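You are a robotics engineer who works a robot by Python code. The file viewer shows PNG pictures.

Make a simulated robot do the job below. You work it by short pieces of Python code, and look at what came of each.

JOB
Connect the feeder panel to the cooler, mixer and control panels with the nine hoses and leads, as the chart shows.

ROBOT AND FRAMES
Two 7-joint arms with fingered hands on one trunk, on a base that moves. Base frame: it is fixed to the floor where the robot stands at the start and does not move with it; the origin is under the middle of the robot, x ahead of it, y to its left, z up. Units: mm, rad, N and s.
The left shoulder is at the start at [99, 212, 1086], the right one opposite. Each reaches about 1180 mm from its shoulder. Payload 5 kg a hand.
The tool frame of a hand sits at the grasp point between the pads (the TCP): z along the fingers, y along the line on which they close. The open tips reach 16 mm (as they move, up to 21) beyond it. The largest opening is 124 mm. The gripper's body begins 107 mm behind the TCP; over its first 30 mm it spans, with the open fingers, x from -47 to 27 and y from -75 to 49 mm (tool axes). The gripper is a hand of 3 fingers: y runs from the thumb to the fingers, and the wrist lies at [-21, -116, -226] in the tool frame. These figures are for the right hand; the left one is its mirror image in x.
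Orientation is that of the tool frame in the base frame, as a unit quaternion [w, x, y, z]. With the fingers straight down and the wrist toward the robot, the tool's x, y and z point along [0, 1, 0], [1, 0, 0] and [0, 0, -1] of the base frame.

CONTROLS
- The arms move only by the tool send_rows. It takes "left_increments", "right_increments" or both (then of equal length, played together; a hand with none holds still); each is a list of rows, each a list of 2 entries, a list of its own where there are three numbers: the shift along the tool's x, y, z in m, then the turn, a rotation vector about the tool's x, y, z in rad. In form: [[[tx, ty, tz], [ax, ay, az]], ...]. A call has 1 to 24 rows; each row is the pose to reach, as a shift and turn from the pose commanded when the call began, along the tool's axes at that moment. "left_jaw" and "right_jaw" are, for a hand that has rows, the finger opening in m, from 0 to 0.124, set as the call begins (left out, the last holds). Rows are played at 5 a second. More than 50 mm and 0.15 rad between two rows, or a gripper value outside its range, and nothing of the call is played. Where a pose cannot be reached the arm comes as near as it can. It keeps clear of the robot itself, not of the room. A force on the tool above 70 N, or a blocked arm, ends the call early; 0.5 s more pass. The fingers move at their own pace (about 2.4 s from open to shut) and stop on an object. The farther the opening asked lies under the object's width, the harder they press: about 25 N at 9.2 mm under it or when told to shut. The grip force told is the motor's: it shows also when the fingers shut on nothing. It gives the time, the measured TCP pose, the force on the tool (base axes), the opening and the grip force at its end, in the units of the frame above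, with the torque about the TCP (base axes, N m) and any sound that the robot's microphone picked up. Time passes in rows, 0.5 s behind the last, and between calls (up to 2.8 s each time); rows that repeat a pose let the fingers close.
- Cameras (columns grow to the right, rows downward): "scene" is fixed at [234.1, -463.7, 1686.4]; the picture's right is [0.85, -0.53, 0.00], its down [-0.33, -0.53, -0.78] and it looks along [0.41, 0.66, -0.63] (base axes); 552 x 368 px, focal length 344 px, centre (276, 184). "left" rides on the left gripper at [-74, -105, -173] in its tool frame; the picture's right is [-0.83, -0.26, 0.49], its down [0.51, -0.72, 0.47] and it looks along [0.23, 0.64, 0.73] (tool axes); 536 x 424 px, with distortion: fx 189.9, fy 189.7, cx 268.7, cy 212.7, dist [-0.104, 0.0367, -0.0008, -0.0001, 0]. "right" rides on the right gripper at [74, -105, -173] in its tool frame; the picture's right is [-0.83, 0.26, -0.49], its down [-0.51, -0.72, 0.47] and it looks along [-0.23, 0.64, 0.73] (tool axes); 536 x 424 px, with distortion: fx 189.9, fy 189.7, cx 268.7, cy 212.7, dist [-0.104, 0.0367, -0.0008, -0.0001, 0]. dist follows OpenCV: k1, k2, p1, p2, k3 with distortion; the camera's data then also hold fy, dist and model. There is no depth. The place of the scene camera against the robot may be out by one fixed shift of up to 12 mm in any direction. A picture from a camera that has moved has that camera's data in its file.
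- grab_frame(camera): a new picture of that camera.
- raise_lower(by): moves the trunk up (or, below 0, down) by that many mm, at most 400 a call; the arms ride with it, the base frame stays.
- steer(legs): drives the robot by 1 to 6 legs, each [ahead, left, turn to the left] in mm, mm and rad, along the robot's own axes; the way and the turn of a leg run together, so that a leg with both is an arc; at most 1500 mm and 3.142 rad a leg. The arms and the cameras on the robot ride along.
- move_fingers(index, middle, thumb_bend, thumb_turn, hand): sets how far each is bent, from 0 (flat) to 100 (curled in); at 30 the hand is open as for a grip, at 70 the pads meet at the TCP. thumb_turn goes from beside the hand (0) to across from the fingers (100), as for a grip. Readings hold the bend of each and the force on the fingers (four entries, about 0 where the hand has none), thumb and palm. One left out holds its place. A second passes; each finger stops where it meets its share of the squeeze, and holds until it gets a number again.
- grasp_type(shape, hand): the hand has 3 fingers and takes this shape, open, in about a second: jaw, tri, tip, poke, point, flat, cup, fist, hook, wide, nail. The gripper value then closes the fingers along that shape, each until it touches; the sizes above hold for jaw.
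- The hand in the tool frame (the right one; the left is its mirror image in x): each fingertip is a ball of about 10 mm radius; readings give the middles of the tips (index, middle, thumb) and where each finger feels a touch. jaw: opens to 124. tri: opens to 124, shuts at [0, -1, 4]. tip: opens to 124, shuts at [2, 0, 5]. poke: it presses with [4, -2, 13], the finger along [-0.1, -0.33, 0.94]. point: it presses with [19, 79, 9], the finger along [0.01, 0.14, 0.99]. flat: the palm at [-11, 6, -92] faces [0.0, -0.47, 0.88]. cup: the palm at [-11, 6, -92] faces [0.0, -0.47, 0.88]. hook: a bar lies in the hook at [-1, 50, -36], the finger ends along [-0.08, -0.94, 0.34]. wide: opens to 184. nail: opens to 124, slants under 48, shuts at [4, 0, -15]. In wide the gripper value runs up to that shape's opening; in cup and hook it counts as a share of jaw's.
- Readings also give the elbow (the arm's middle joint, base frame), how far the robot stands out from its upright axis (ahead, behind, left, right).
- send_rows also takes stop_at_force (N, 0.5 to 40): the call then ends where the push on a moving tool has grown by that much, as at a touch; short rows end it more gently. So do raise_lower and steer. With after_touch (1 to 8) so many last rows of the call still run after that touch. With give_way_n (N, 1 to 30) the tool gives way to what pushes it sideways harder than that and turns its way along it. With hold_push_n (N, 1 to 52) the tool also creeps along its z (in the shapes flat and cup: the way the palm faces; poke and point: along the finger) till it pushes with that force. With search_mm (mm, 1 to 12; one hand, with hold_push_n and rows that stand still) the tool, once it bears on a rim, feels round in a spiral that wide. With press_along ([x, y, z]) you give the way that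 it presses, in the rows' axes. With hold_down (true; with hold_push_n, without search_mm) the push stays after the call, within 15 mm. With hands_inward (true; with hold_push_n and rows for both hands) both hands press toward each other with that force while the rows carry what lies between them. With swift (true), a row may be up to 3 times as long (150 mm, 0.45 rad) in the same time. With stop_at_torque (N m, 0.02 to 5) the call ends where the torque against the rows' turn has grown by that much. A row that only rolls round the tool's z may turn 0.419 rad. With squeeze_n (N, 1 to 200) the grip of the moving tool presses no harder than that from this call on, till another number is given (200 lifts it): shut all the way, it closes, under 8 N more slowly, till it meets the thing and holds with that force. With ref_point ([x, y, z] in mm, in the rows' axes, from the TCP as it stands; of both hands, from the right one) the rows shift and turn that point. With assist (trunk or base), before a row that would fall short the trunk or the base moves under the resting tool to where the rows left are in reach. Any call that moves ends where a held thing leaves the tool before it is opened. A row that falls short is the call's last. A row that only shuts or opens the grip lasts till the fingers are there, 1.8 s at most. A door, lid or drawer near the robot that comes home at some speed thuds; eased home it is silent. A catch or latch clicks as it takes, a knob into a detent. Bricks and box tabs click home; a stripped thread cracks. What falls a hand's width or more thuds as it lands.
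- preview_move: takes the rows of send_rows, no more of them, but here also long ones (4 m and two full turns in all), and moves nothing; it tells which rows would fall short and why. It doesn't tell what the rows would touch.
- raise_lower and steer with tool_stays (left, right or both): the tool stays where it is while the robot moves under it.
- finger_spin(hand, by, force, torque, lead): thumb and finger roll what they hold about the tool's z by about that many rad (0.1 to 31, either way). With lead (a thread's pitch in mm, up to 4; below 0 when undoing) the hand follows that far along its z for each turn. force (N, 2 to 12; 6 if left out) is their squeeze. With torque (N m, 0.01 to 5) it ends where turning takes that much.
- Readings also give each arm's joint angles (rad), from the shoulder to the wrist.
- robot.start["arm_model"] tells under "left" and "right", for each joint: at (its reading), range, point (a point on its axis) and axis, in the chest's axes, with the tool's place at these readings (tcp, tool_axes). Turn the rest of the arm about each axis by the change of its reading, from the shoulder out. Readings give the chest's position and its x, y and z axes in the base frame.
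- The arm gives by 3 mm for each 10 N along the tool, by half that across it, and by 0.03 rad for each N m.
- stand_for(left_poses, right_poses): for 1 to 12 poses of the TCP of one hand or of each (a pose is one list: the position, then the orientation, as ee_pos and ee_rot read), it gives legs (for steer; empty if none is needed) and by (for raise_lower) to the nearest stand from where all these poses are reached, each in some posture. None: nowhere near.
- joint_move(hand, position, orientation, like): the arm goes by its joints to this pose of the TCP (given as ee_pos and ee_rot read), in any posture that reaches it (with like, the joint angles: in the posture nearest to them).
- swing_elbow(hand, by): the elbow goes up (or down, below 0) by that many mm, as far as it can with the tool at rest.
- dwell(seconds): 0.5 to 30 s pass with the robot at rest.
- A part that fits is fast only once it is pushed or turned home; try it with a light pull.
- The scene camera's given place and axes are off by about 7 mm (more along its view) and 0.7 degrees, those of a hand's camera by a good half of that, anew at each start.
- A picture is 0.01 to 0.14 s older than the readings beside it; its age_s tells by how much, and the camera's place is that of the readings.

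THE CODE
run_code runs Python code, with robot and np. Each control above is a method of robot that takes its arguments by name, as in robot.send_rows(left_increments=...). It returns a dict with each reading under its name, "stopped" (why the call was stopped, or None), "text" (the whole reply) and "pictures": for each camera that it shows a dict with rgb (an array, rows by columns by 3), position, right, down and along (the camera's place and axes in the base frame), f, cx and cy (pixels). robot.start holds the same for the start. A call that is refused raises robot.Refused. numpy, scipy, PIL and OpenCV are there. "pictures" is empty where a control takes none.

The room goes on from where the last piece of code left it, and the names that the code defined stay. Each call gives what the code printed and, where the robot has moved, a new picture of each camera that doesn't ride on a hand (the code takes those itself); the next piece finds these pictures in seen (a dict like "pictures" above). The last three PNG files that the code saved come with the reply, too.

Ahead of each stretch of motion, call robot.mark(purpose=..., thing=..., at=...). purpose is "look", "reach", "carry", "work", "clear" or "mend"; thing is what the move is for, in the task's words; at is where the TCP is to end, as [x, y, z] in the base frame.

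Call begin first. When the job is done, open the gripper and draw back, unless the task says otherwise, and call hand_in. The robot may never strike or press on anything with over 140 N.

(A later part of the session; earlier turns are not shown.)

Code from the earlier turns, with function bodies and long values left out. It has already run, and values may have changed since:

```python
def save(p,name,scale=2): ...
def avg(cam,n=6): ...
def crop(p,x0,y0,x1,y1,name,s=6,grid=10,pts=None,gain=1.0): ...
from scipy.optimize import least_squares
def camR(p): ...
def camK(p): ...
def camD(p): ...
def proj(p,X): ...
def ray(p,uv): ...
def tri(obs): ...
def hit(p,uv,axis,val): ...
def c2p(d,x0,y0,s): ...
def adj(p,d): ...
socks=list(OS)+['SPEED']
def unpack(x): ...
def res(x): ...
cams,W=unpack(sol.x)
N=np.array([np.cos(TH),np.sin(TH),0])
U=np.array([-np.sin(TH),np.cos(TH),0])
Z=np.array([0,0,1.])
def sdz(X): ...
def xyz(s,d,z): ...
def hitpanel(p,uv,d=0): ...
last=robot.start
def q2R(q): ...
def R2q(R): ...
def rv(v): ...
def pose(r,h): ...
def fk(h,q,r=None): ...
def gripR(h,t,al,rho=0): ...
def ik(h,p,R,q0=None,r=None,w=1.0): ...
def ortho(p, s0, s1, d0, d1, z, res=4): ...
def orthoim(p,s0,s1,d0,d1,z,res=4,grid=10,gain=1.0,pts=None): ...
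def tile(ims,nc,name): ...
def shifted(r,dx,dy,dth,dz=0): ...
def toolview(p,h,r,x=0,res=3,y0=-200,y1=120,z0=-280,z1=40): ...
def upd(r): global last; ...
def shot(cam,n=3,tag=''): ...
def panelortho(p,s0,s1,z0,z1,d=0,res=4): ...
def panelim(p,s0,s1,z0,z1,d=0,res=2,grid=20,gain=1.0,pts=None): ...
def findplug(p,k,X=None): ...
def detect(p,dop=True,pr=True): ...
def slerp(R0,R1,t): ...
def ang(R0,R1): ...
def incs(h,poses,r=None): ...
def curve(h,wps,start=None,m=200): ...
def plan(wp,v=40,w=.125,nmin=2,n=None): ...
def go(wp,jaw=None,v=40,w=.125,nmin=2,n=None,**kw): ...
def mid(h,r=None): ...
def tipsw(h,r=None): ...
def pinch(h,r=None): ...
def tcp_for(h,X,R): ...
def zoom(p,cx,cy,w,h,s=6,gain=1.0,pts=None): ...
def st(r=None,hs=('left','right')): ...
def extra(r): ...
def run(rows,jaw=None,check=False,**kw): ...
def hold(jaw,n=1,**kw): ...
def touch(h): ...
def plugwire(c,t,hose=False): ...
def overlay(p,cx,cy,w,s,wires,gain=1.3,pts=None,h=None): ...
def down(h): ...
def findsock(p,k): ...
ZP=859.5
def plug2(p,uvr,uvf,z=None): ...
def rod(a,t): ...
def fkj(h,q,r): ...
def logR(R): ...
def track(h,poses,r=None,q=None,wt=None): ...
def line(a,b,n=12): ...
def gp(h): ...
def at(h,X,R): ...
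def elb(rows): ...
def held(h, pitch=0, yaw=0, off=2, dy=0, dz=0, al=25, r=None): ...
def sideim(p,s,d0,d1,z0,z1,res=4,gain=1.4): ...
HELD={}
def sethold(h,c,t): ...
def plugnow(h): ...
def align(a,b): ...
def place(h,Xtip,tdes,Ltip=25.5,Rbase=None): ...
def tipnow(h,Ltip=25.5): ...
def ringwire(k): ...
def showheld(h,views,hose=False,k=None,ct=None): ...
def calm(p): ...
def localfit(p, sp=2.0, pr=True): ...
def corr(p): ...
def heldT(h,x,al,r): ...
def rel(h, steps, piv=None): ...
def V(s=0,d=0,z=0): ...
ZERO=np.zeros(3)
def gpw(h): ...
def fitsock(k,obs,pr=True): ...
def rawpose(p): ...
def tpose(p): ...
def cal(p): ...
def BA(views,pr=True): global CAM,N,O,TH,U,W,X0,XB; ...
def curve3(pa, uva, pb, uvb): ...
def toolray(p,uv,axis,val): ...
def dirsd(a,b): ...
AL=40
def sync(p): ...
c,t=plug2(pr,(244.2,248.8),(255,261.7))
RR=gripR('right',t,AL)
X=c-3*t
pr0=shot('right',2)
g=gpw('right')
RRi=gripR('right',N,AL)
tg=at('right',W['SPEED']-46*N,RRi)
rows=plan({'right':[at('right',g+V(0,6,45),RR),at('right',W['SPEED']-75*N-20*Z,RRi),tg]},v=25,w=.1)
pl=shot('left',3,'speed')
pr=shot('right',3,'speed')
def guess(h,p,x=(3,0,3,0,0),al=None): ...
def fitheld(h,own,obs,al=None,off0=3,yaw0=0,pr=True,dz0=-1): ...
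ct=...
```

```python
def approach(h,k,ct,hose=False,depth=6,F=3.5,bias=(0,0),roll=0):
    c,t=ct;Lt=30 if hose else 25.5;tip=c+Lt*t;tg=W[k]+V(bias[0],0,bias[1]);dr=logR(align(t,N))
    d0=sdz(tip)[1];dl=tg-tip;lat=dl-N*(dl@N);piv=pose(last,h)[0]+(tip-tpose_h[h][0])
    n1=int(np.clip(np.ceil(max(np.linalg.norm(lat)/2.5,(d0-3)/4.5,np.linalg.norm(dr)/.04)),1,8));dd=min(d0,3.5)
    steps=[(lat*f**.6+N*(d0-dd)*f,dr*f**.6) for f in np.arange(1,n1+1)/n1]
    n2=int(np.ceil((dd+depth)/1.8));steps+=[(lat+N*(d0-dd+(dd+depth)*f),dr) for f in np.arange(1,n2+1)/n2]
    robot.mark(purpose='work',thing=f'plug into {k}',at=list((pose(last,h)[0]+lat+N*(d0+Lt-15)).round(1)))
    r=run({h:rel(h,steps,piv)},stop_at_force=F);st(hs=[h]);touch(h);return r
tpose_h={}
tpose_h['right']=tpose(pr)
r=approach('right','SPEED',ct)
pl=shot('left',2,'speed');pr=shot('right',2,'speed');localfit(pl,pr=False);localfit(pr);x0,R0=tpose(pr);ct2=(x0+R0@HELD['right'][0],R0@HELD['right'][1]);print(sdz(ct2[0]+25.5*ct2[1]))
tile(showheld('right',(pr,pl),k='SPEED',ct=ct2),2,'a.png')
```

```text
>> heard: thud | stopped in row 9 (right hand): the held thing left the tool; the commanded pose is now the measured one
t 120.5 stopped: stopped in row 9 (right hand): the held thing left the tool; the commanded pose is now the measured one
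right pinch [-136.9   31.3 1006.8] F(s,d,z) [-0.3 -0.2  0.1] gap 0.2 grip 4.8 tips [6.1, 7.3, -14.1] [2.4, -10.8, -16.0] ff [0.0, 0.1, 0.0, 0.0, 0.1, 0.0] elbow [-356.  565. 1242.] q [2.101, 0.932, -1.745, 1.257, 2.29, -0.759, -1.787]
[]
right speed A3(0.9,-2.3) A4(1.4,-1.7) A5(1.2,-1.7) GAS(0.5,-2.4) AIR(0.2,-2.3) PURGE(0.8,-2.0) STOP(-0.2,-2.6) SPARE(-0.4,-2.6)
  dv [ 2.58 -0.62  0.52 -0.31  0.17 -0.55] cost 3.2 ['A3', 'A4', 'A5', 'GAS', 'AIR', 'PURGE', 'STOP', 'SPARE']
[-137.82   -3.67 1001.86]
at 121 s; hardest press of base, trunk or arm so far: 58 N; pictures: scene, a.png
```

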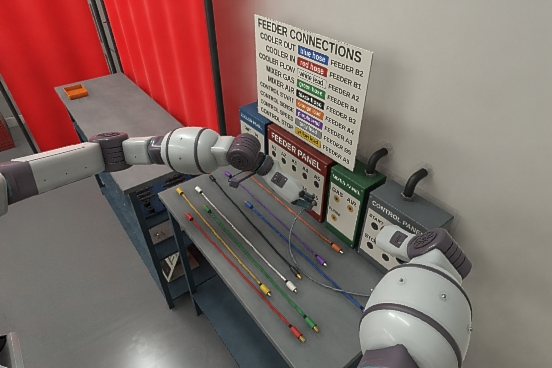

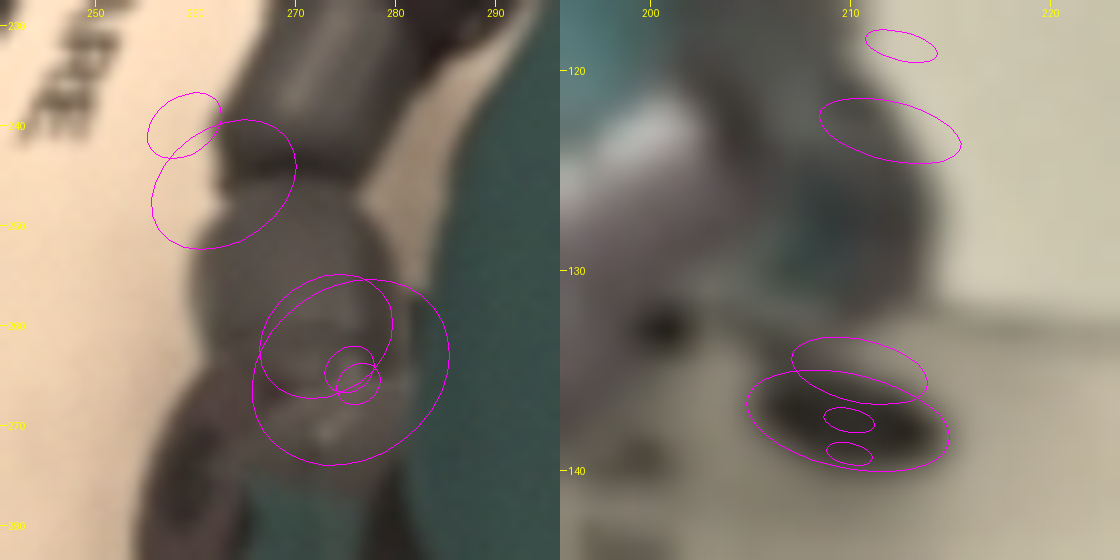

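```python
orthoim(cal(pr),-240,200,-40,260,ZP,res=3,grid=20,gain=1.7).save('a.png');save(pr,'b.png')
```

```text
at 121 s; hardest press of base, trunk or arm so far: 58 N; pictures: a.png, b.png
```

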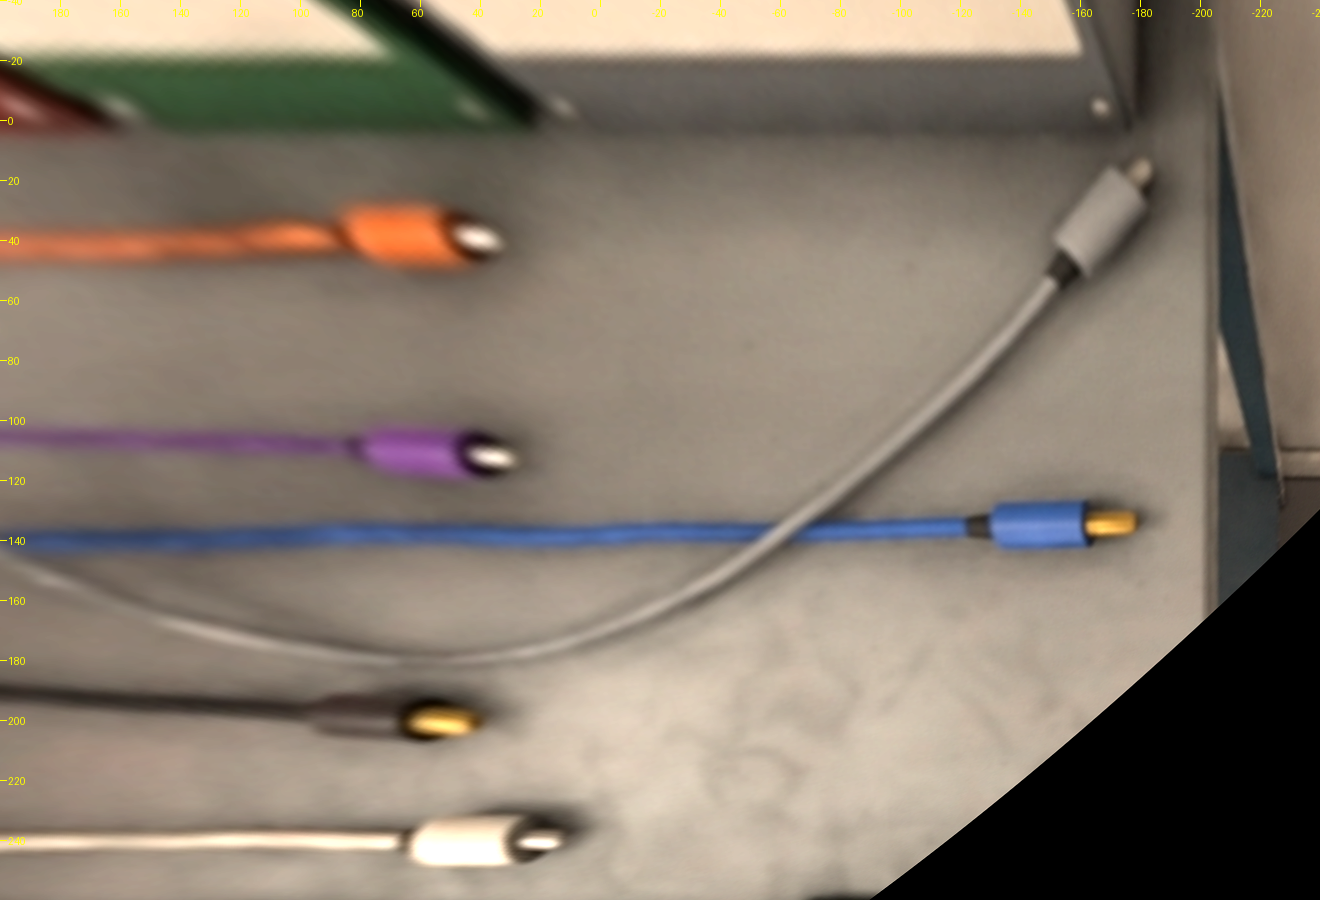

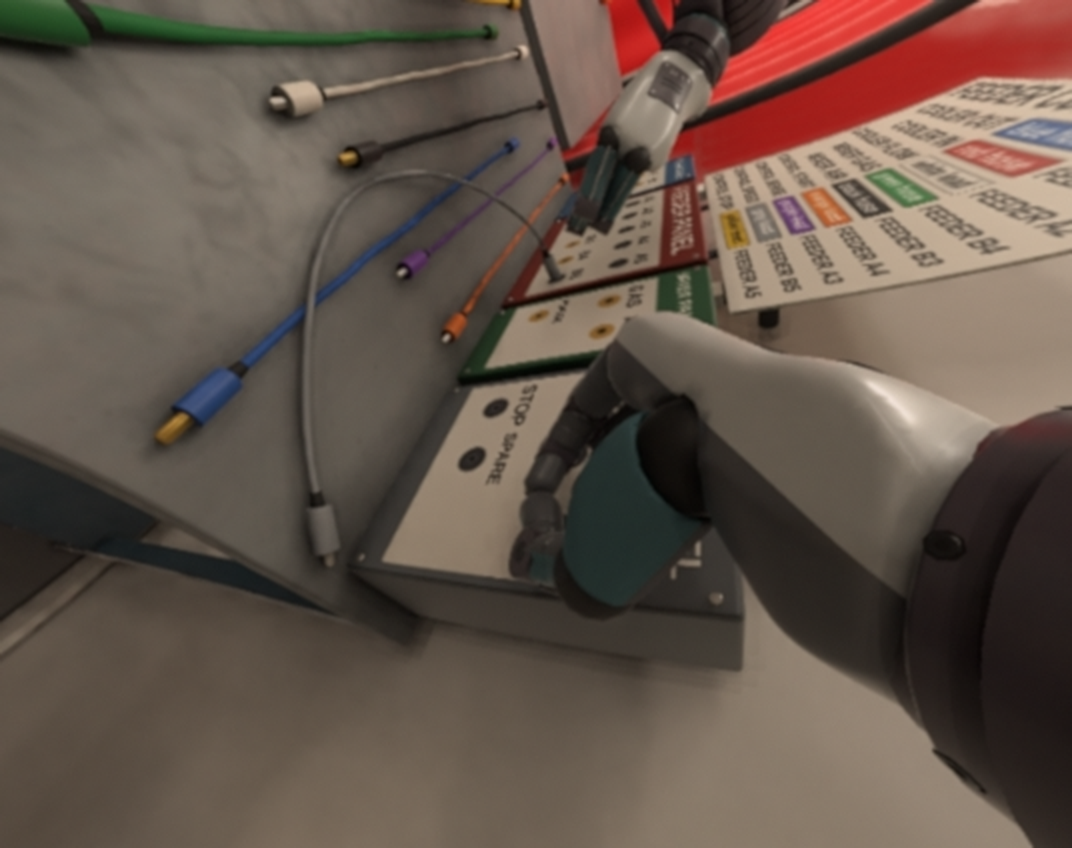

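```python
AL=23;OFF=8.5
c,t=plug2(pr,(160.2,253.5),(163.6,276.2));sync(pr)
th_=rv(Z*np.radians(13))@t;RR=gripR('right',th_,AL);X=c-OFF*t
for nm,q in (('index PIP',[8,66,-38]),('middle PIP',[-24,48,-33]),('middle PIP',[-26,32,-33]),('MCP',[-32,45,-98]),('thumb IP',[3,-64,-28])): print(nm,sdz(at('right',X,RR)[0]+RR@q))
p0,R0=pose(last,'right')
robot.mark(purpose='mend',thing='grey lead, fallen plug',at=list(at('right',X,RR)[0].round(1)))
rows=plan({'right':[(p0+V(-5,35,-25),slerp(R0,RR,.4)),at('right',X+V(3,12,50),RR),at('right',X+V(1,4,24),RR)]},v=22);elb(rows)
r=run(rows,jaw={'right':27},check=True);st(hs=['right'])
pr=shot('right',3);localfit(pr);uv=proj(cal(pr),c)[0]
tile([overlay(pr,*uv,60,11,plugwire(c,t),1.8)],1,'a.png')
```

```text
centre [-166.81   32.54  859.5 ] len 30.5 dir(s,d) -0.6676047017271355 -0.7445159247671083
index PIP [-95.18  18.58 883.88]
middle PIP [-126.11   -0.23  891.78]
middle PIP [-141.01    5.89  892.56]
MCP [-120.03   17.01  954.74]
thumb IP [-213.12   73.92  876.63]
right 9 rows; elbow min z [-357.  570. 1244.] end [-341.  552. 1245.] margin 0.52
t 122.8 stopped: None
right pinch [-159.7   45.5  890. ] F(s,d,z) [-1.4  0.4 -0.4] gap 25.5 grip 0.1 tips [4.1, 22.4, -13.8] [4.2, -23.9, -16.2] ff [0.0, 0.0, 0.0, 0.0, 0.1, 0.1] elbow [-343.  551. 1246.] q [2.152, 0.887, -2.051, 1.288, 2.091, -0.492, -1.089]
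right  B3(5.0,-1.6) GAS(2.3,-0.8) AIR(1.6,-0.7) PURGE(2.3,-1.1) START(0.5,-0.7) SENSE(0.1,-0.6) STOP(0.6,-1.3)
  dv [ 1.24 -0.93  0.97 -1.01  0.7   0.73] cost 1.5 ['B3', 'GAS', 'AIR', 'PURGE', 'START', 'SENSE', 'STOP']
at 123 s; hardest press of base, trunk or arm so far: 58 N; pictures: scene, a.png
```

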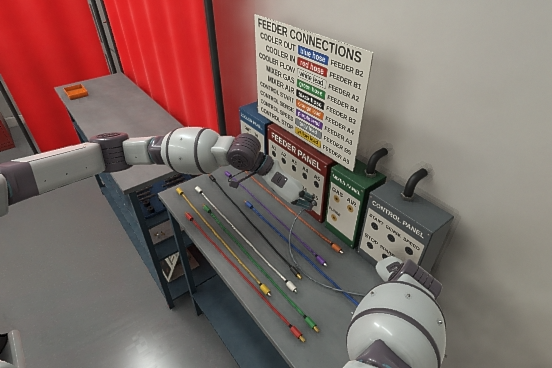

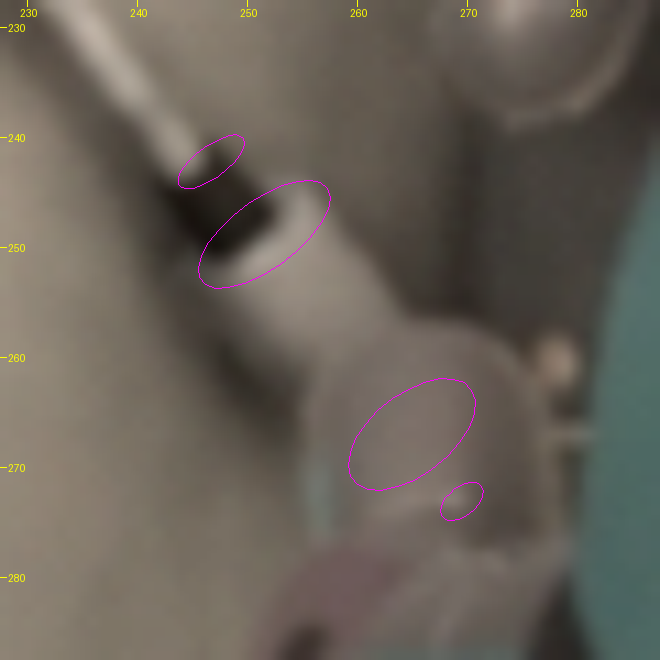

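```python
sync(pr);c=hit(cal(pr),(250.3,249),2,ZP)+15*t;print(sdz(c))
th_=rv(Z*np.radians(16))@t;RR=gripR('right',th_,AL);X=c-OFF*t+V(0,1,0)
rows={'right':plan({'right':[at('right',X+12*Z,RR),at('right',X+4*Z,RR)]},v=12)['right']+[at('right',X+dz*Z,RR) for dz in (1.5,-1,-3.5,-6)]}
r=run(rows,stop_at_force=2.5);st(hs=['right']);touch('right');print(sdz(tipsw('right')))
hold({'right':0},n=5,squeeze_n=5,hold_push_n=3,press_along=down('right'));st(hs=['right']);touch('right')
pr0=shot('right',2)
robot.mark(purpose='carry',thing='grey lead plug to CONTROL SPEED',at=list((W['SPEED']-50*N).round(1)))
run({'right':rel('right',[(V(0,1,4),ZERO),(V(1,3,11),ZERO),(V(2,6,19),ZERO),(V(3,8,25),ZERO)])},jaw={'right':0},squeeze_n=16);st(hs=['right']);touch('right')
pr=shot('right',2)
tile([overlay(p,268,248,56,11,plugwire(*guess('right',p,(0,0,OFF,0,0))),1.8) for p in (pr0,pr)],2,'a.png')
```

```text
[-167.32   34.5   859.5 ]
>> stopped in row 8 (right hand): the force on the tool changed by as much as was asked; the commanded pose now lies on the row's line, as far along as the tool got
t 125.3 stopped: stopped in row 8 (right hand): the force on the tool changed by as much as was asked; the commanded pose now lies on the row's line, as far along as the tool got
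right pinch [-162.    44.3  861.3] F(s,d,z) [0.3 0.3 1.9] gap 26.7 grip 0.1 tips [4.1, 22.4, -13.8] [4.2, -23.9, -16.2] ff [1.1, 0.0, 0.0, 0.0, 0.1, 0.0] elbow [-340.  551. 1218.] q [2.065, 0.881, -1.969, 1.241, 2.131, -0.52, -1.213]
['right_touch: [[9.2, 18.3, -3.5], -, -]']
[[-141.44   33.7   860.24]
 [-182.63   54.87  862.35]]
t 128.0 stopped: None
right pinch [-162.2   44.9  861.5] F(s,d,z) [-0.2 -0.2  2. ] gap 10.6 grip 5.1 tips [5.5, 13.0, -14.9] [2.3, -17.4, -16.3] ff [4.7, 0.1, 0.0, 0.1, 3.9, 0.0] elbow [-341.  553. 1219.] q [2.063, 0.881, -1.967, 1.239, 2.129, -0.52, -1.213]
['right_touch: [[8.0, 5.2, -12.9], -, [3.4, -9.6, -12.1]]']
t 129.2 stopped: None
right pinch [-158.7   52.4  886.3] F(s,d,z) [-0.   0.5 -0.9] gap 8.7 grip 6.9 tips [5.3, 12.1, -14.7] [2.1, -17.7, -16.2] ff [5.6, 0.0, 0.0, 0.0, 5.5, 0.0] elbow [-349.  561. 1235.] q [2.11, 0.908, -1.981, 1.295, 2.084, -0.531, -1.148]
['right_touch: [[5.8, 5.1, -10.7], -, [3.3, -10.1, -10.4]]']
at 129 s; hardest press of base, trunk or arm so far: 58 N; pictures: scene, a.png
```

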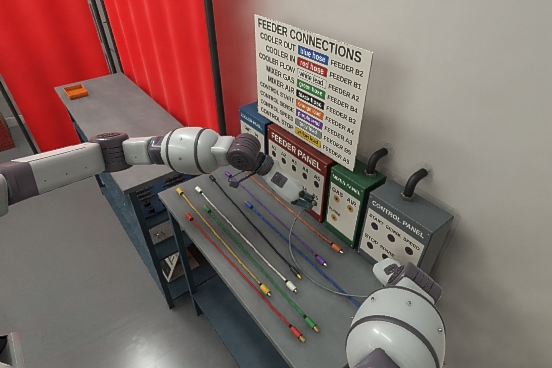

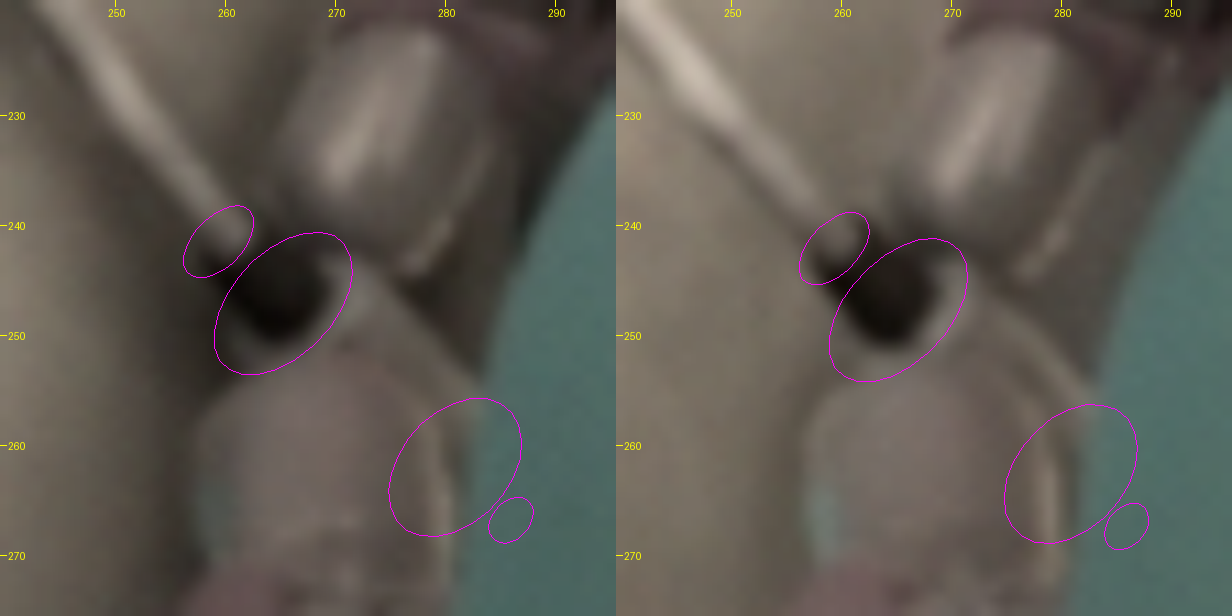

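```python
g=gpw('right');RRi=gripR('right',N,20)
tg=at('right',W['SPEED']-47*N-2*Z,RRi)
rows=plan({'right':[at('right',W['SPEED']-65*N-50*Z,slerp(RR,RRi,.6)),tg]},v=25,w=.1);elb(rows)
r=run(rows,jaw={'right':0},squeeze_n=16);st(hs=['right']);touch('right')
pl=shot('left',3,'speed');pr=shot('right',3,'speed');localfit(pl,pr=False);localfit(pr)
tile(showheld('right',(pr,pl),k='SPEED',ct=guess('right',pr,(3,0,OFF,0,0))),2,'a.png');print(AL)
```

```text
right 7 rows; elbow min z [-350.  559. 1235.] end [-323.  532. 1252.] margin 0.54
t 131.1 stopped: None
right pinch [-138.9   48.9 1005. ] F(s,d,z) [-1.  -0.6  0.4] gap 6.6 grip 7.1 tips [5.5, 12.0, -14.0] [2.1, -17.7, -16.2] ff [6.4, 0.1, 0.0, 0.1, 6.5, 0.1] elbow [-322.  531. 1250.] q [2.126, 0.833, -1.756, 1.082, 2.313, -1.075, -1.649]
['right_touch: [[2.9, 5.3, -8.8], -, [1.0, -9.9, -7.5]]']
right speed A3(5.8,-2.9) A4(4.9,-2.7) A5(4.1,-2.5) PURGE(2.8,-2.9)
  dv [ 1.11  0.31 -0.06 -0.3   1.13  0.88] cost 0.5 ['A3', 'A4', 'A5', 'PURGE']
23
at 131 s; hardest press of base, trunk or arm so far: 58 N; pictures: scene, a.png
```

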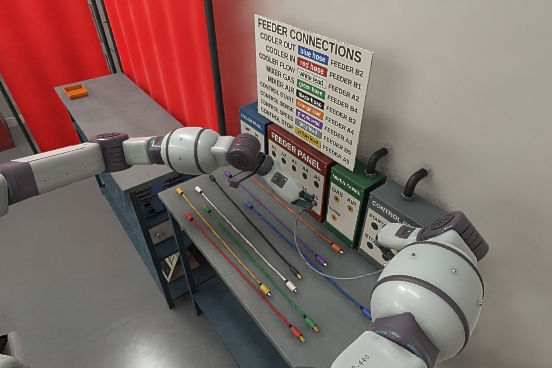

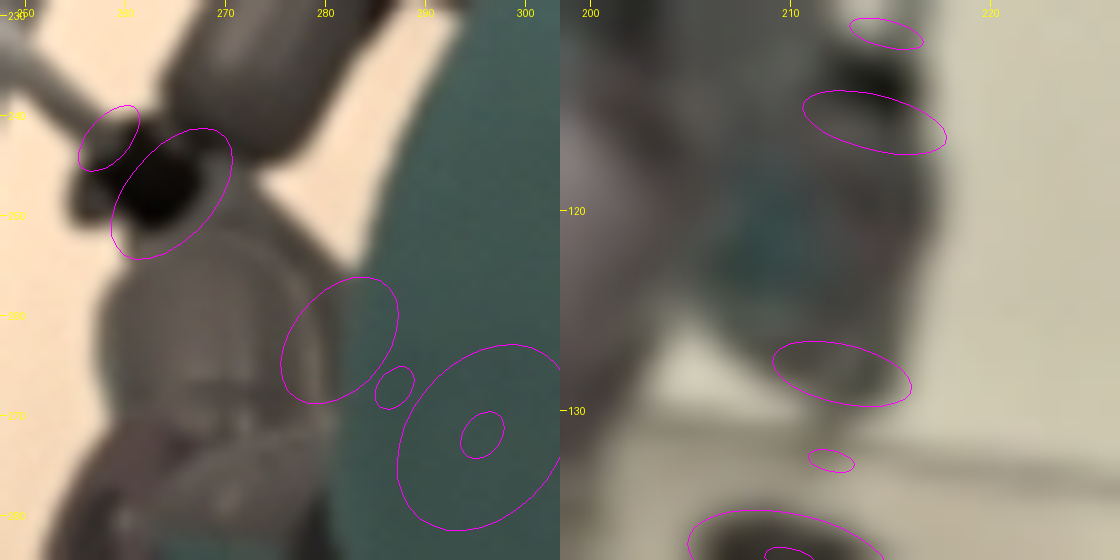

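```python
def fitheld(h,own,obs,al=None,off0=None,yaw0=0,pr=True,dz0=-.3):
    al=al or AL;off0=OFF if off0 is None else off0;x0,R0=tpose(own);tpose_h[h]=(x0,R0);r=own['read']
    def f(x):
        c,t=heldT(h,x,al,r);c=x0+R0@c;t=R0@t;res=[(x[0]-4)/8,(x[1]-yaw0)/4,(x[2]-off0)/2.5,x[3]/.8,(x[4]-dz0)/1.3]
        for i,(p,pts) in enumerate(obs):
            b=x[5+2*i:7+2*i];sb=.35 if p['cam']==h else .6
            for a,uv in pts:
                if a=='edge':
                    # a point on the body's outline: its ray passes 8 mm from the axis
                    q=cal(p);d=ray(q,np.array(uv)-b);n=np.cross(d,t);n/=np.linalg.norm(n);res.append((abs((c-q['position'])@n)-7.8)/.4)
                else: res+=list((proj(cal(p),c+a*t)[0]+b-uv)/.45)
            res+=list(b/sb)
        return np.array(res)
    s=least_squares(f,np.r_[3,0,off0,np.zeros(2+2*len(obs))]);HELD[h]=heldT(h,s.x,al,r);c,t=x0+R0@HELD[h][0],R0@HELD[h][1]
    if pr: print(h,'pitch,yaw,off,dy,dz',s.x[:5],'bias',s.x[5:],'cost %.1f'%s.cost,'tip(25.5)',sdz(c+25.5*t),'dir(s,z) deg',np.degrees([t@U,t@Z]))
    return c,t
ct=fitheld('right',pr,[(pr,[(-15,(264.8,247.8)),(-25,(257.9,243.3)),('edge',(273.5,246.8)),('edge',(282.5,254.6))]),(pl,[(-20,(214.6,113.6)),(15,(212.4,128.3)),(25,(211.7,132.6))])])
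print(sdz(W['SPEED']))
tile(showheld('right',(pr,pl),k='SPEED',ct=ct),2,'a.png')
```

```text
right pitch,yaw,off,dy,dz [ 3.94 -0.02  9.06 -0.24 -0.52] bias [-0.05  0.06 -0.23  0.04] cost 2.4 tip(25.5) [-139.15   13.14  999.02] dir(s,z) deg [0.25 0.91]
[-138.23   -0.   1002.34]
at 131 s; hardest press of base, trunk or arm so far: 58 N; pictures: a.png
```

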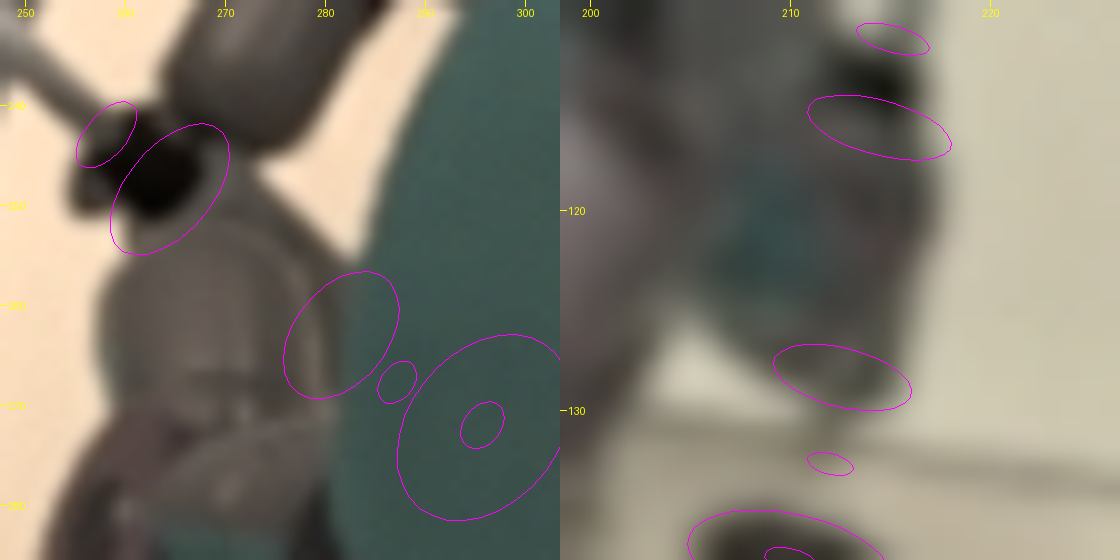

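```python
robot.mark(purpose='work',thing='grey lead plug into CONTROL SPEED',at=list((pose(last,'right')[0]+V(1,-23,3)).round(1)))
run({'right':rel('right',[(V(.7,-3,1.5),ZERO),(V(1.3,-7,2.6),ZERO),(V(1.4,-10,3.0),ZERO),(V(1.4,-11,3.0),ZERO)])},stop_at_force=2.5);st(hs=['right']);touch('right')
pl=shot('left',4,'speed');pr=shot('right',4,'speed');localfit(pl,pr=False);localfit(pr);x0,R0=tpose(pr);ct2=(x0+R0@HELD['right'][0],R0@HELD['right'][1]);print(sdz(ct2[0]+25.5*ct2[1]))
tile(showheld('right',(pr,pl),k='SPEED',ct=ct2)+[zoom(pl,211,130,28,28,20,1.5)],3,'a.png')
```

```text
t 132.5 stopped: None
right pinch [-138.3   37.1 1007.4] F(s,d,z) [0.8 0.1 0.2] gap 7.2 grip 7.0 tips [5.5, 12.0, -14.0] [2.1, -17.7, -16.2] ff [7.0, 0.0, 0.0, 0.0, 7.0, 0.1] elbow [-312.  523. 1253.] q [2.129, 0.799, -1.768, 1.025, 2.335, -1.089, -1.67]
['right_touch: [[3.3, 4.9, -8.8], -, [1.0, -9.9, -8.3]]']
right speed A4(1.8,-2.0) A5(0.7,-1.6) GAS(0.6,-2.0) PURGE(0.6,-1.7) STOP(-0.7,-1.7)
  dv [ 1.41 -1.06  0.35 -0.22  0.5   0.46] cost 1.2 ['A4', 'A5', 'GAS', 'PURGE', 'STOP']
[-136.99    0.27 1001.92]
at 133 s; hardest press of base, trunk or arm so far: 58 N; pictures: scene, a.png
```

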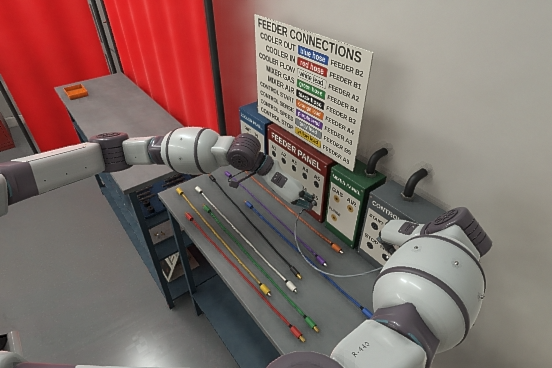

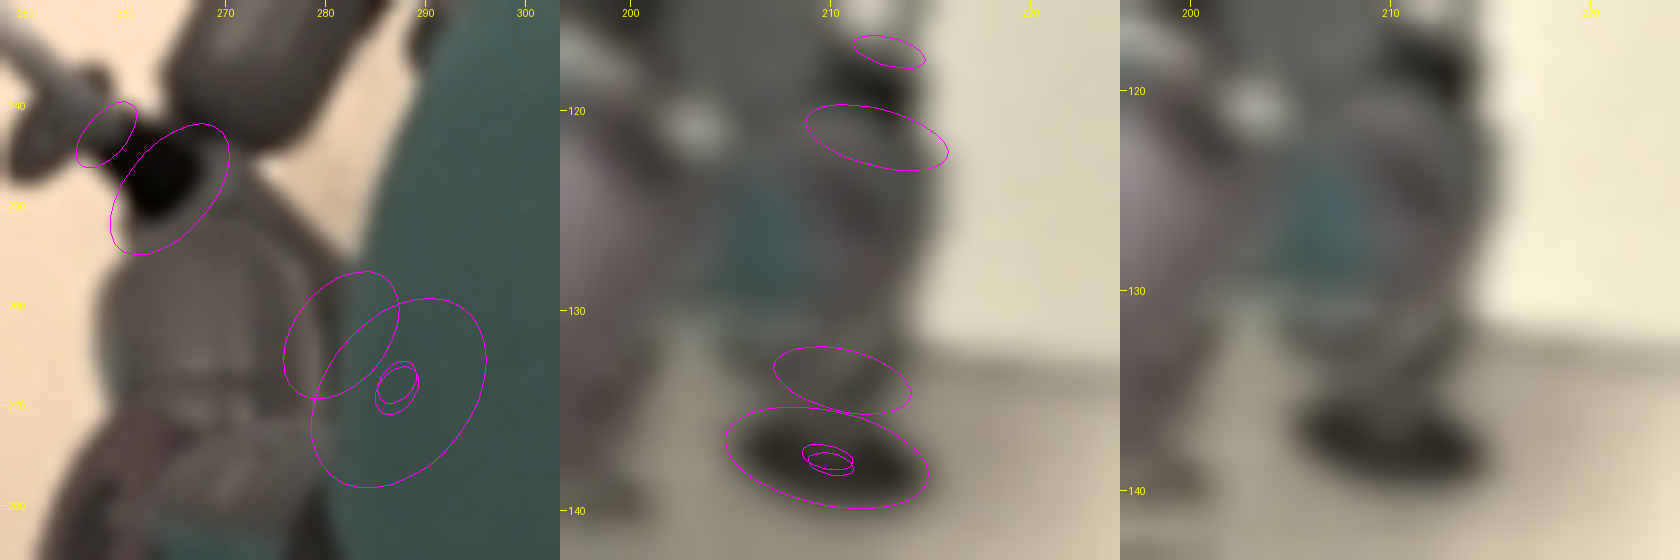

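```python
run({'right':rel('right',[(V(-.6,-d,.1),ZERO) for d in (1,2.5,4,5.5,7,8.5,10)])},stop_at_force=3);st(hs=['right']);touch('right')
pl=shot('left',2,'speed');pr=shot('right',2,'speed');localfit(pl,pr=False);localfit(pr);x0,R0=tpose(pr);ct2=(x0+R0@HELD['right'][0],R0@HELD['right'][1]);print(sdz(ct2[0]+25.5*ct2[1]))
tile(showheld('right',(pr,pl),k='SPEED',ct=ct2),2,'a.png')
```

```text
>> stopped in row 4 (right hand): the force on the tool changed by as much as was asked; the commanded pose now lies on the row's line, as far along as the tool got
t 133.8 stopped: stopped in row 4 (right hand): the force on the tool changed by as much as was asked; the commanded pose now lies on the row's line, as far along as the tool got
right pinch [-139.1   37.  1006.9] F(s,d,z) [-0.4 -1.2 -0.6] gap 6.5 grip 12.4 tips [5.5, 12.0, -14.0] [3.4, -17.1, -16.1] ff [10.7, 0.0, 0.1, 0.1, 11.0, 0.0] elbow [-311.  522. 1249.] q [2.128, 0.798, -1.763, 1.019, 2.334, -1.093, -1.672]
['right_touch: [[2.2, 5.1, -6.1], -, [1.2, -9.3, -7.7]]']
right speed A4(1.5,-0.7) A5(0.6,-0.6) GAS(0.3,-0.7) STOP(-0.8,-0.9)
  dv [ 0.91 -1.03  1.28 -0.38  0.06  0.26] cost 0.6 ['A4', 'A5', 'GAS', 'STOP']
[-138.36   -0.98 1002.02]
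at 134 s; hardest press of base, trunk or arm so far: 58 N; pictures: scene, a.png
```

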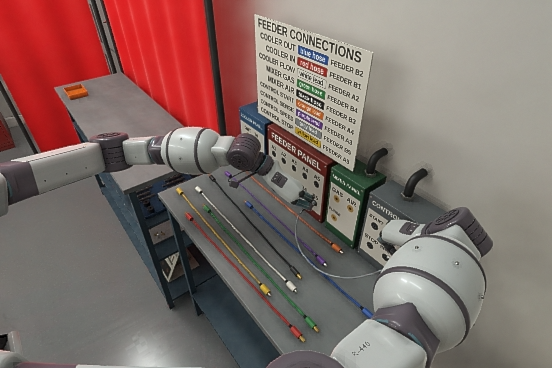

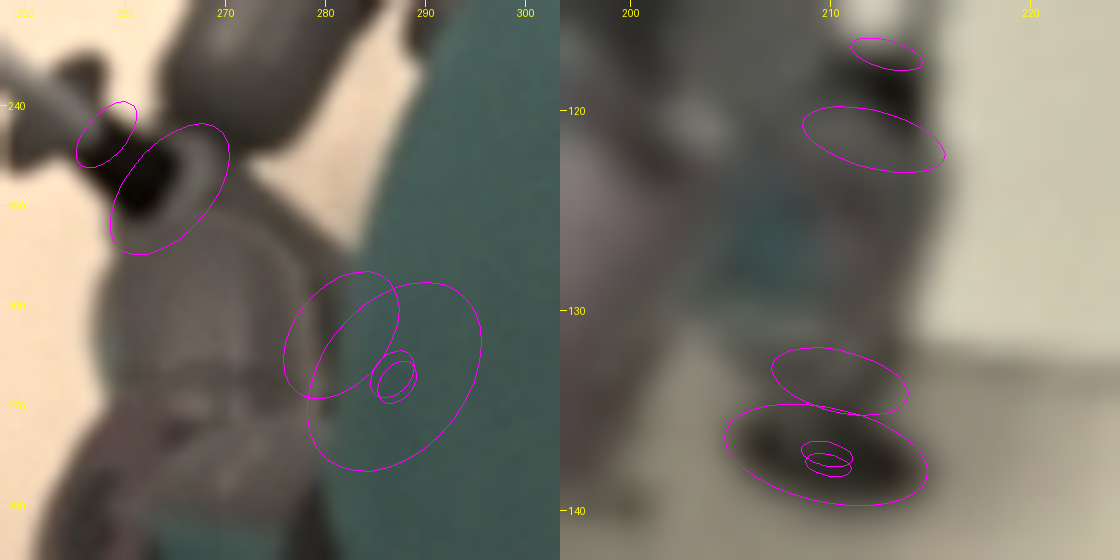

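```python
pr=shot('right',5,'speed');pl=shot('left',5,'speed');localfit(pr);localfit(pl)
tile([overlay(pr,258,245,100,9,sum([ringwire(k) for k in('SPEED','SENSE','STOP','SPARE','START')],[]),1.5),panelim(cal(pr),-190,30,860,1060,res=4.5,grid=20,gain=1.5,pts=[sdz(W[k])[[0,2]] for k in socks])],2,'a.png')
ct=fitheld('right',pr,[(pr,[(-15,(263.3,248)),(-25,(256.5,242.7)),('edge',(272.5,246.2)),('edge',(282.8,254.2))]),(pl,[(-20,(212.9,118.9)),(15,(209.8,133.3)),(25,(209.3,137.2))])])
```

```text
right speed A4(1.5,-0.8) A5(0.6,-0.6) GAS(0.3,-0.7) PURGE(0.5,-0.8) STOP(-0.8,-0.9)
  dv [ 0.84 -1.01  1.18 -0.46  0.09  0.2 ] cost 0.9 ['A4', 'A5', 'GAS', 'PURGE', 'STOP']
left speed A3(-0.8,-0.5) B3(-0.8,-0.3) B4(-0.7,-0.2) PURGE(0.2,2.2) SENSE(-0.7,0.3) STOP(0.0,0.0) SPARE(0.5,-0.0)
  dv [-0.53 -0.01 -1.3  -0.37  1.16  0.07] cost 9.8 ['A3', 'B3', 'B4', 'PURGE', 'SENSE', 'STOP', 'SPARE']
right pitch,yaw,off,dy,dz [ 6.91  0.42  8.76 -0.42 -0.79] bias [-0.08  0.09 -0.24  0.07] cost 1.0 tip(25.5) [-138.08    0.04 1003.26] dir(s,z) deg [0.65 3.84]
at 134 s; hardest press of base, trunk or arm so far: 58 N; pictures: a.png
```

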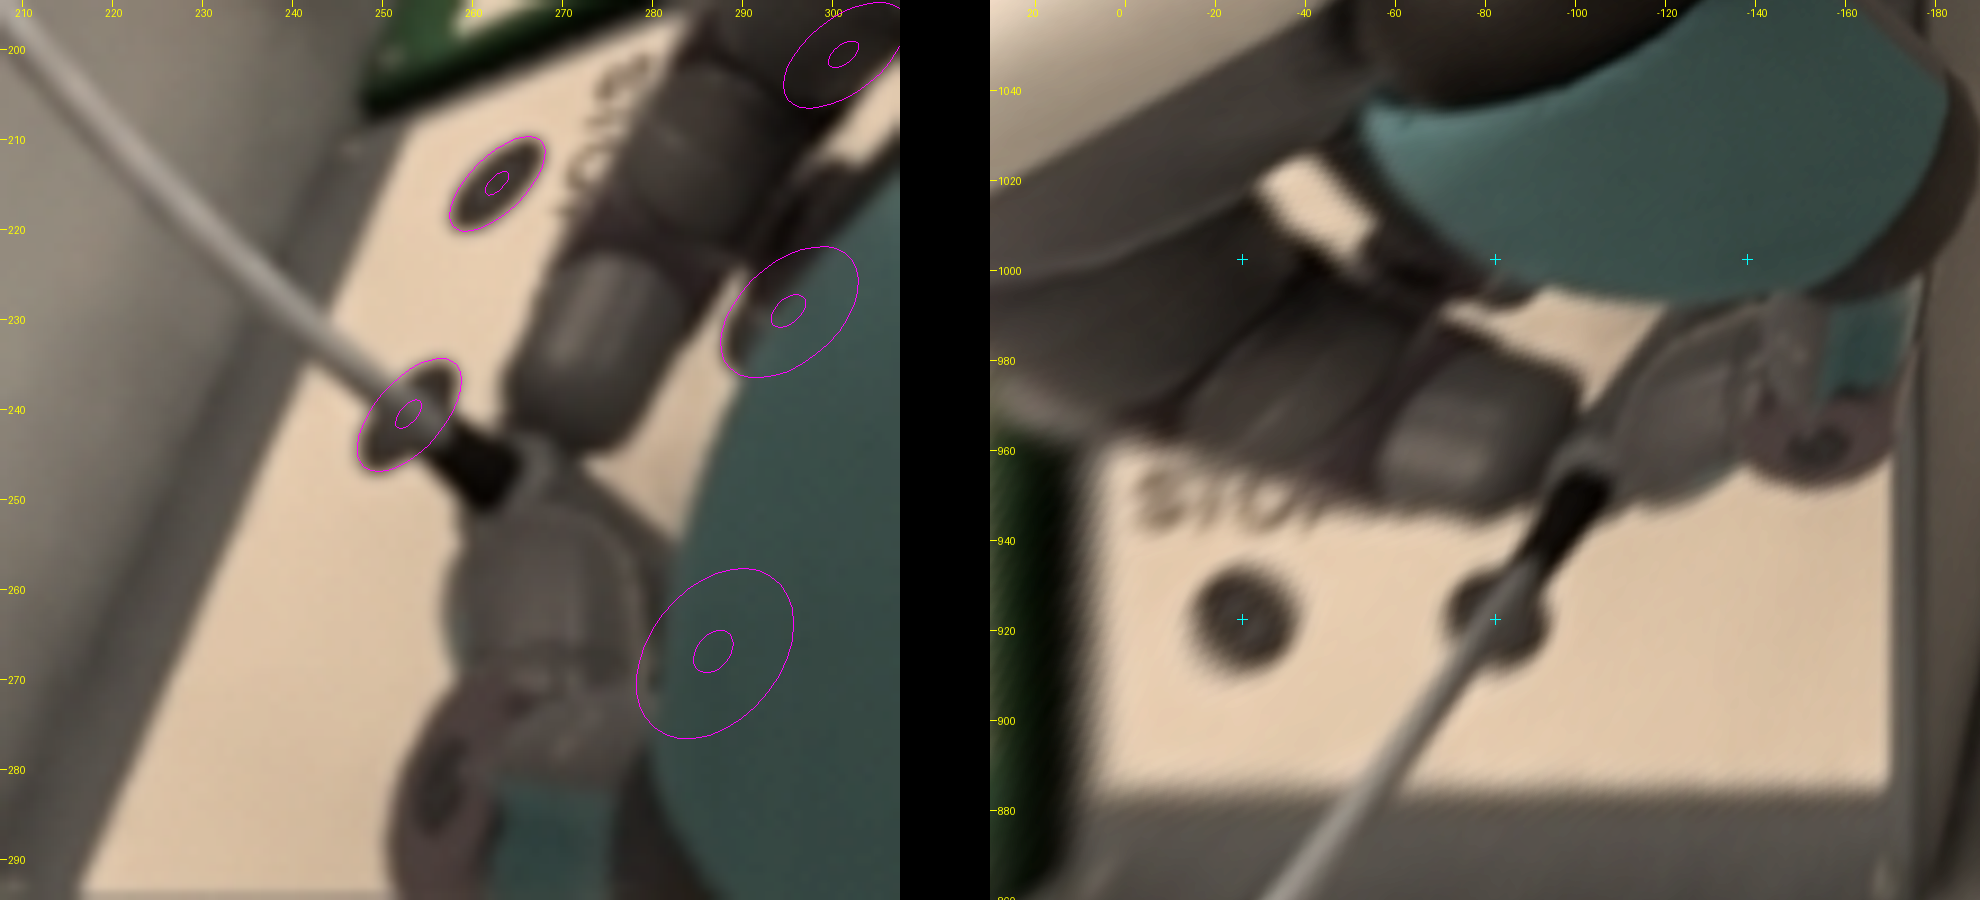

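```python
run({'right':rel('right',[(V(.6,1,-.3),ZERO),(V(1.7,1,-.7),ZERO)]+[(V(1.8,-d,-.7),ZERO) for d in (0,1.2,2.4,3.6,5,6.5,8)])},stop_at_force=2.5);st(hs=['right']);touch('right')
pl=shot('left',3,'speed');pr=shot('right',3,'speed');localfit(pl,pr=False);localfit(pr);x0,R0=tpose(pr);ct2=(x0+R0@HELD['right'][0],R0@HELD['right'][1]);print(sdz(ct2[0]+25.5*ct2[1]))
tile(showheld('right',(pr,pl),k='SPEED',ct=ct2),2,'a.png')
```

```text
>> stopped in row 8 (right hand): the force on the tool changed by as much as was asked; the commanded pose now lies on the row's line, as far along as the tool got
t 135.8 stopped: stopped in row 8 (right hand): the force on the tool changed by as much as was asked; the commanded pose now lies on the row's line, as far along as the tool got
right pinch [-138.6   32.5 1005.8] F(s,d,z) [-0.5  0.8 -1.5] gap 5.6 grip 11.2 tips [5.5, 12.0, -14.0] [3.2, -18.1, -15.1] ff [9.2, 0.0, 0.0, 0.0, 10.2, 0.1] elbow [-309.  519. 1250.] q [2.121, 0.791, -1.756, 1.005, 2.33, -1.096, -1.674]
['right_touch: [[1.1, 5.3, -7.0], -, [0.2, -10.2, -6.4]]']
right speed A4(1.0,-0.6) A5(0.6,-0.8) GAS(0.0,-1.1) PURGE(-0.1,-0.8) STOP(-1.0,-0.8)
  dv [ 1.11 -1.33  0.81 -0.64 -0.17  0.3 ] cost 1.1 ['A4', 'A5', 'GAS', 'PURGE', 'STOP']
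[-136.71   -2.91 1002.27]
at 136 s; hardest press of base, trunk or arm so far: 58 N; pictures: scene, a.png
```

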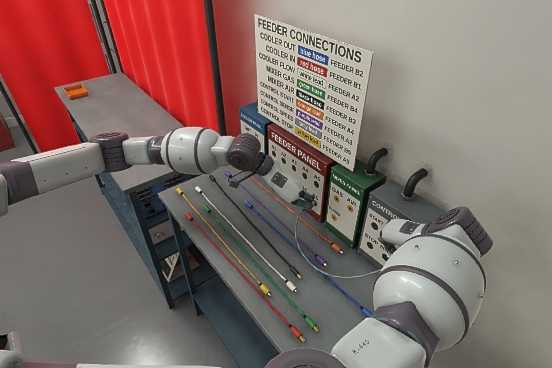

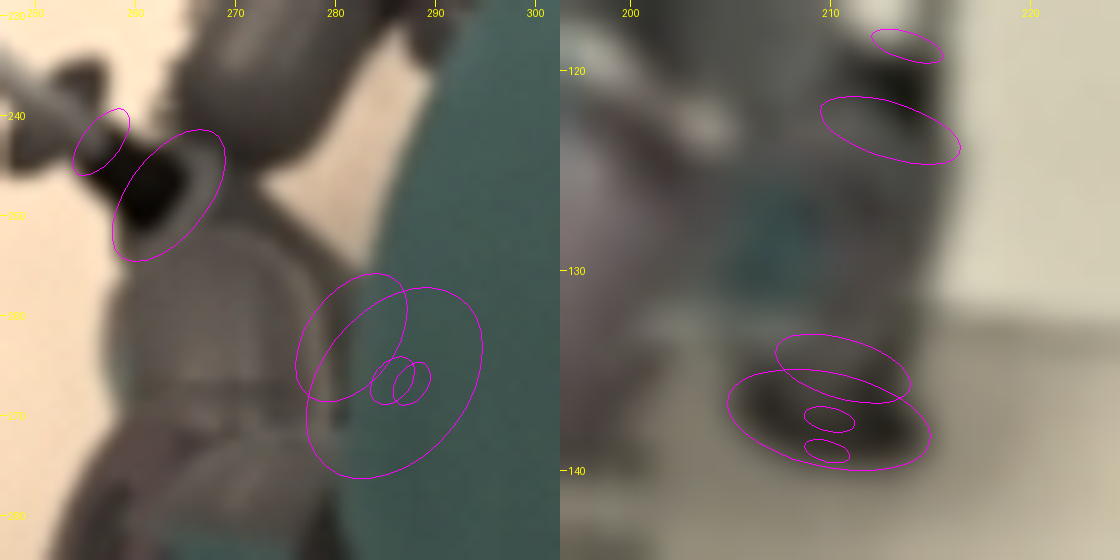

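```python
sync(pr);piv=W['SPEED']+V(1.2,0,0)
dr=U*np.radians(3.3)
print(sdz(rel('right',[(ZERO,dr)],piv)[0][0])-sdz(pose(last,'right')[0]))
steps=[(V(0,-.3,-.2),dr*.5),(V(0,-1,-.4),dr)]+[(V(0,-d,-.4),dr) for d in (2.5,4,5.5,7,8.5,10,11.5,13)]
run({'right':rel('right',steps,piv)},jaw={'right':0},squeeze_n=20,stop_at_force=12);st(hs=['right']);touch('right')
pl=shot('left',3,'speed');pr=shot('right',3,'speed');localfit(pl,pr=False);localfit(pr,pr=False)
tile(showheld('right',(pr,pl),k='SPEED',ct=(W['SPEED']-15*N,N)),2,'a.png')
```

```text
[0.   0.5  1.36]
t 138.2 stopped: None
right pinch [-139.5   26.7 1008.1] F(s,d,z) [-2.8  8.7  1.3] gap 5.1 grip 20.4 tips [8.2, 9.8, -14.6] [5.4, -17.9, -15.1] ff [17.4, 0.8, 0.0, 0.1, 20.5, 0.1] elbow [-280.  496. 1248.] q [2.112, 0.723, -1.745, 0.878, 2.344, -1.19, -1.672]
['right_touch: [[3.8, 3.2, -6.8], [-26.0, 30.1, -33.8], [0.9, -10.3, -5.4]]']
at 138 s; hardest press of base, trunk or arm so far: 58 N; pictures: scene, a.png
```

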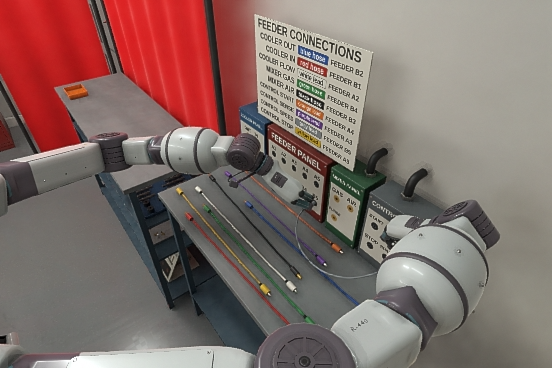

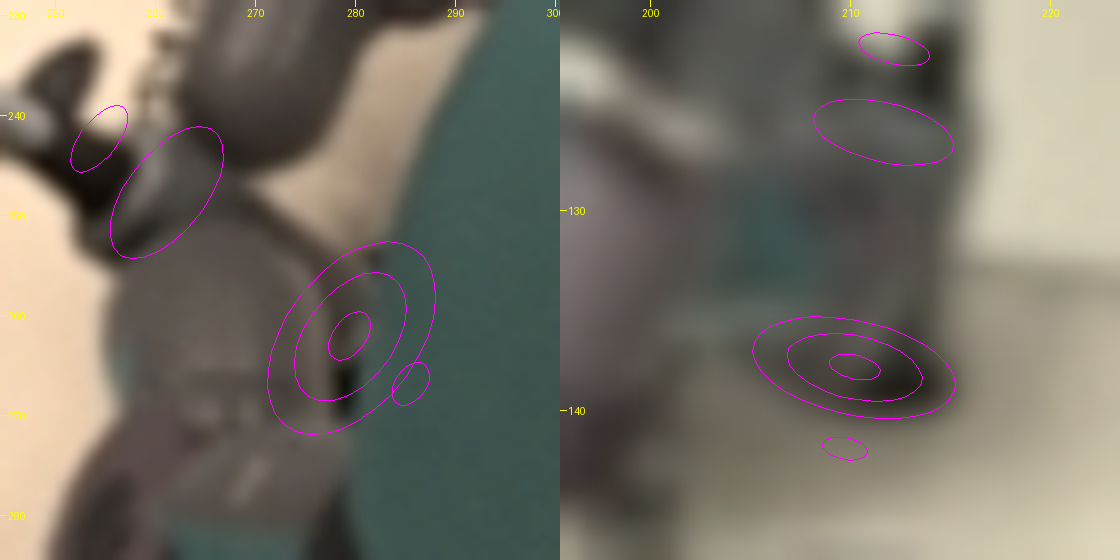

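```python
import inspect
st()
```

```text
t 138.2 stopped: None
left pinch [205.8  68.8 976.7] F(s,d,z) [ 0.4 -0.2 -0.8] gap 26.0 grip 0.1 tips [-5.5, 23.7, -15.2] [-2.8, -22.2, -17.2] ff [0.1, 0.1, 0.0, 0.0, 0.0, 0.0] elbow [ 655.  480. 1092.] q [1.689, 0.55, -1.213, 1.567, 1.119, -0.791, -0.791]
right pinch [-139.5   26.7 1008.1] F(s,d,z) [-2.8  8.7  1.3] gap 5.1 grip 20.4 tips [8.2, 9.8, -14.6] [5.4, -17.9, -15.1] ff [17.4, 0.8, 0.0, 0.1, 20.5, 0.1] elbow [-280.  496. 1248.] q [2.112, 0.723, -1.745, 0.878, 2.344, -1.19, -1.672]
at 138 s; hardest press of base, trunk or arm so far: 58 N; pictures: none, as the robot has not moved
```

```python
pl=shot('left',4);pr=shot('right',4);localfit(pl);localfit(pr)
save(pl,'a.png');save(pr,'b.png')
ims=[zoom(pr,256,238,60,60,9,1.7),zoom(pl,218,120,40,40,14,1.35)]
tile(ims,2,'c.png')
```

```text
left  A3(-0.6,-1.1) B3(-0.4,-1.2) B4(-0.5,-1.2) PURGE(-0.4,0.6) SENSE(-1.9,-1.1) STOP(-1.4,-1.6) SPARE(-1.4,-1.7)
  dv [-1.16  0.31 -0.55 -0.68 -0.05 -0.38] cost 7.3 ['A3', 'B3', 'B4', 'PURGE', 'SENSE', 'STOP', 'SPARE']
right  A5(-1.4,0.6) GAS(-1.1,0.6) AIR(-1.4,0.9) STOP(-1.4,1.0)
  dv [-0.29 -0.69  0.9   0.09 -0.16  0.36] cost 0.3 ['A5', 'GAS', 'AIR', 'STOP']
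at 138 s; hardest press of base, trunk or arm so far: 58 N; pictures: a.png, b.png, c.png
```

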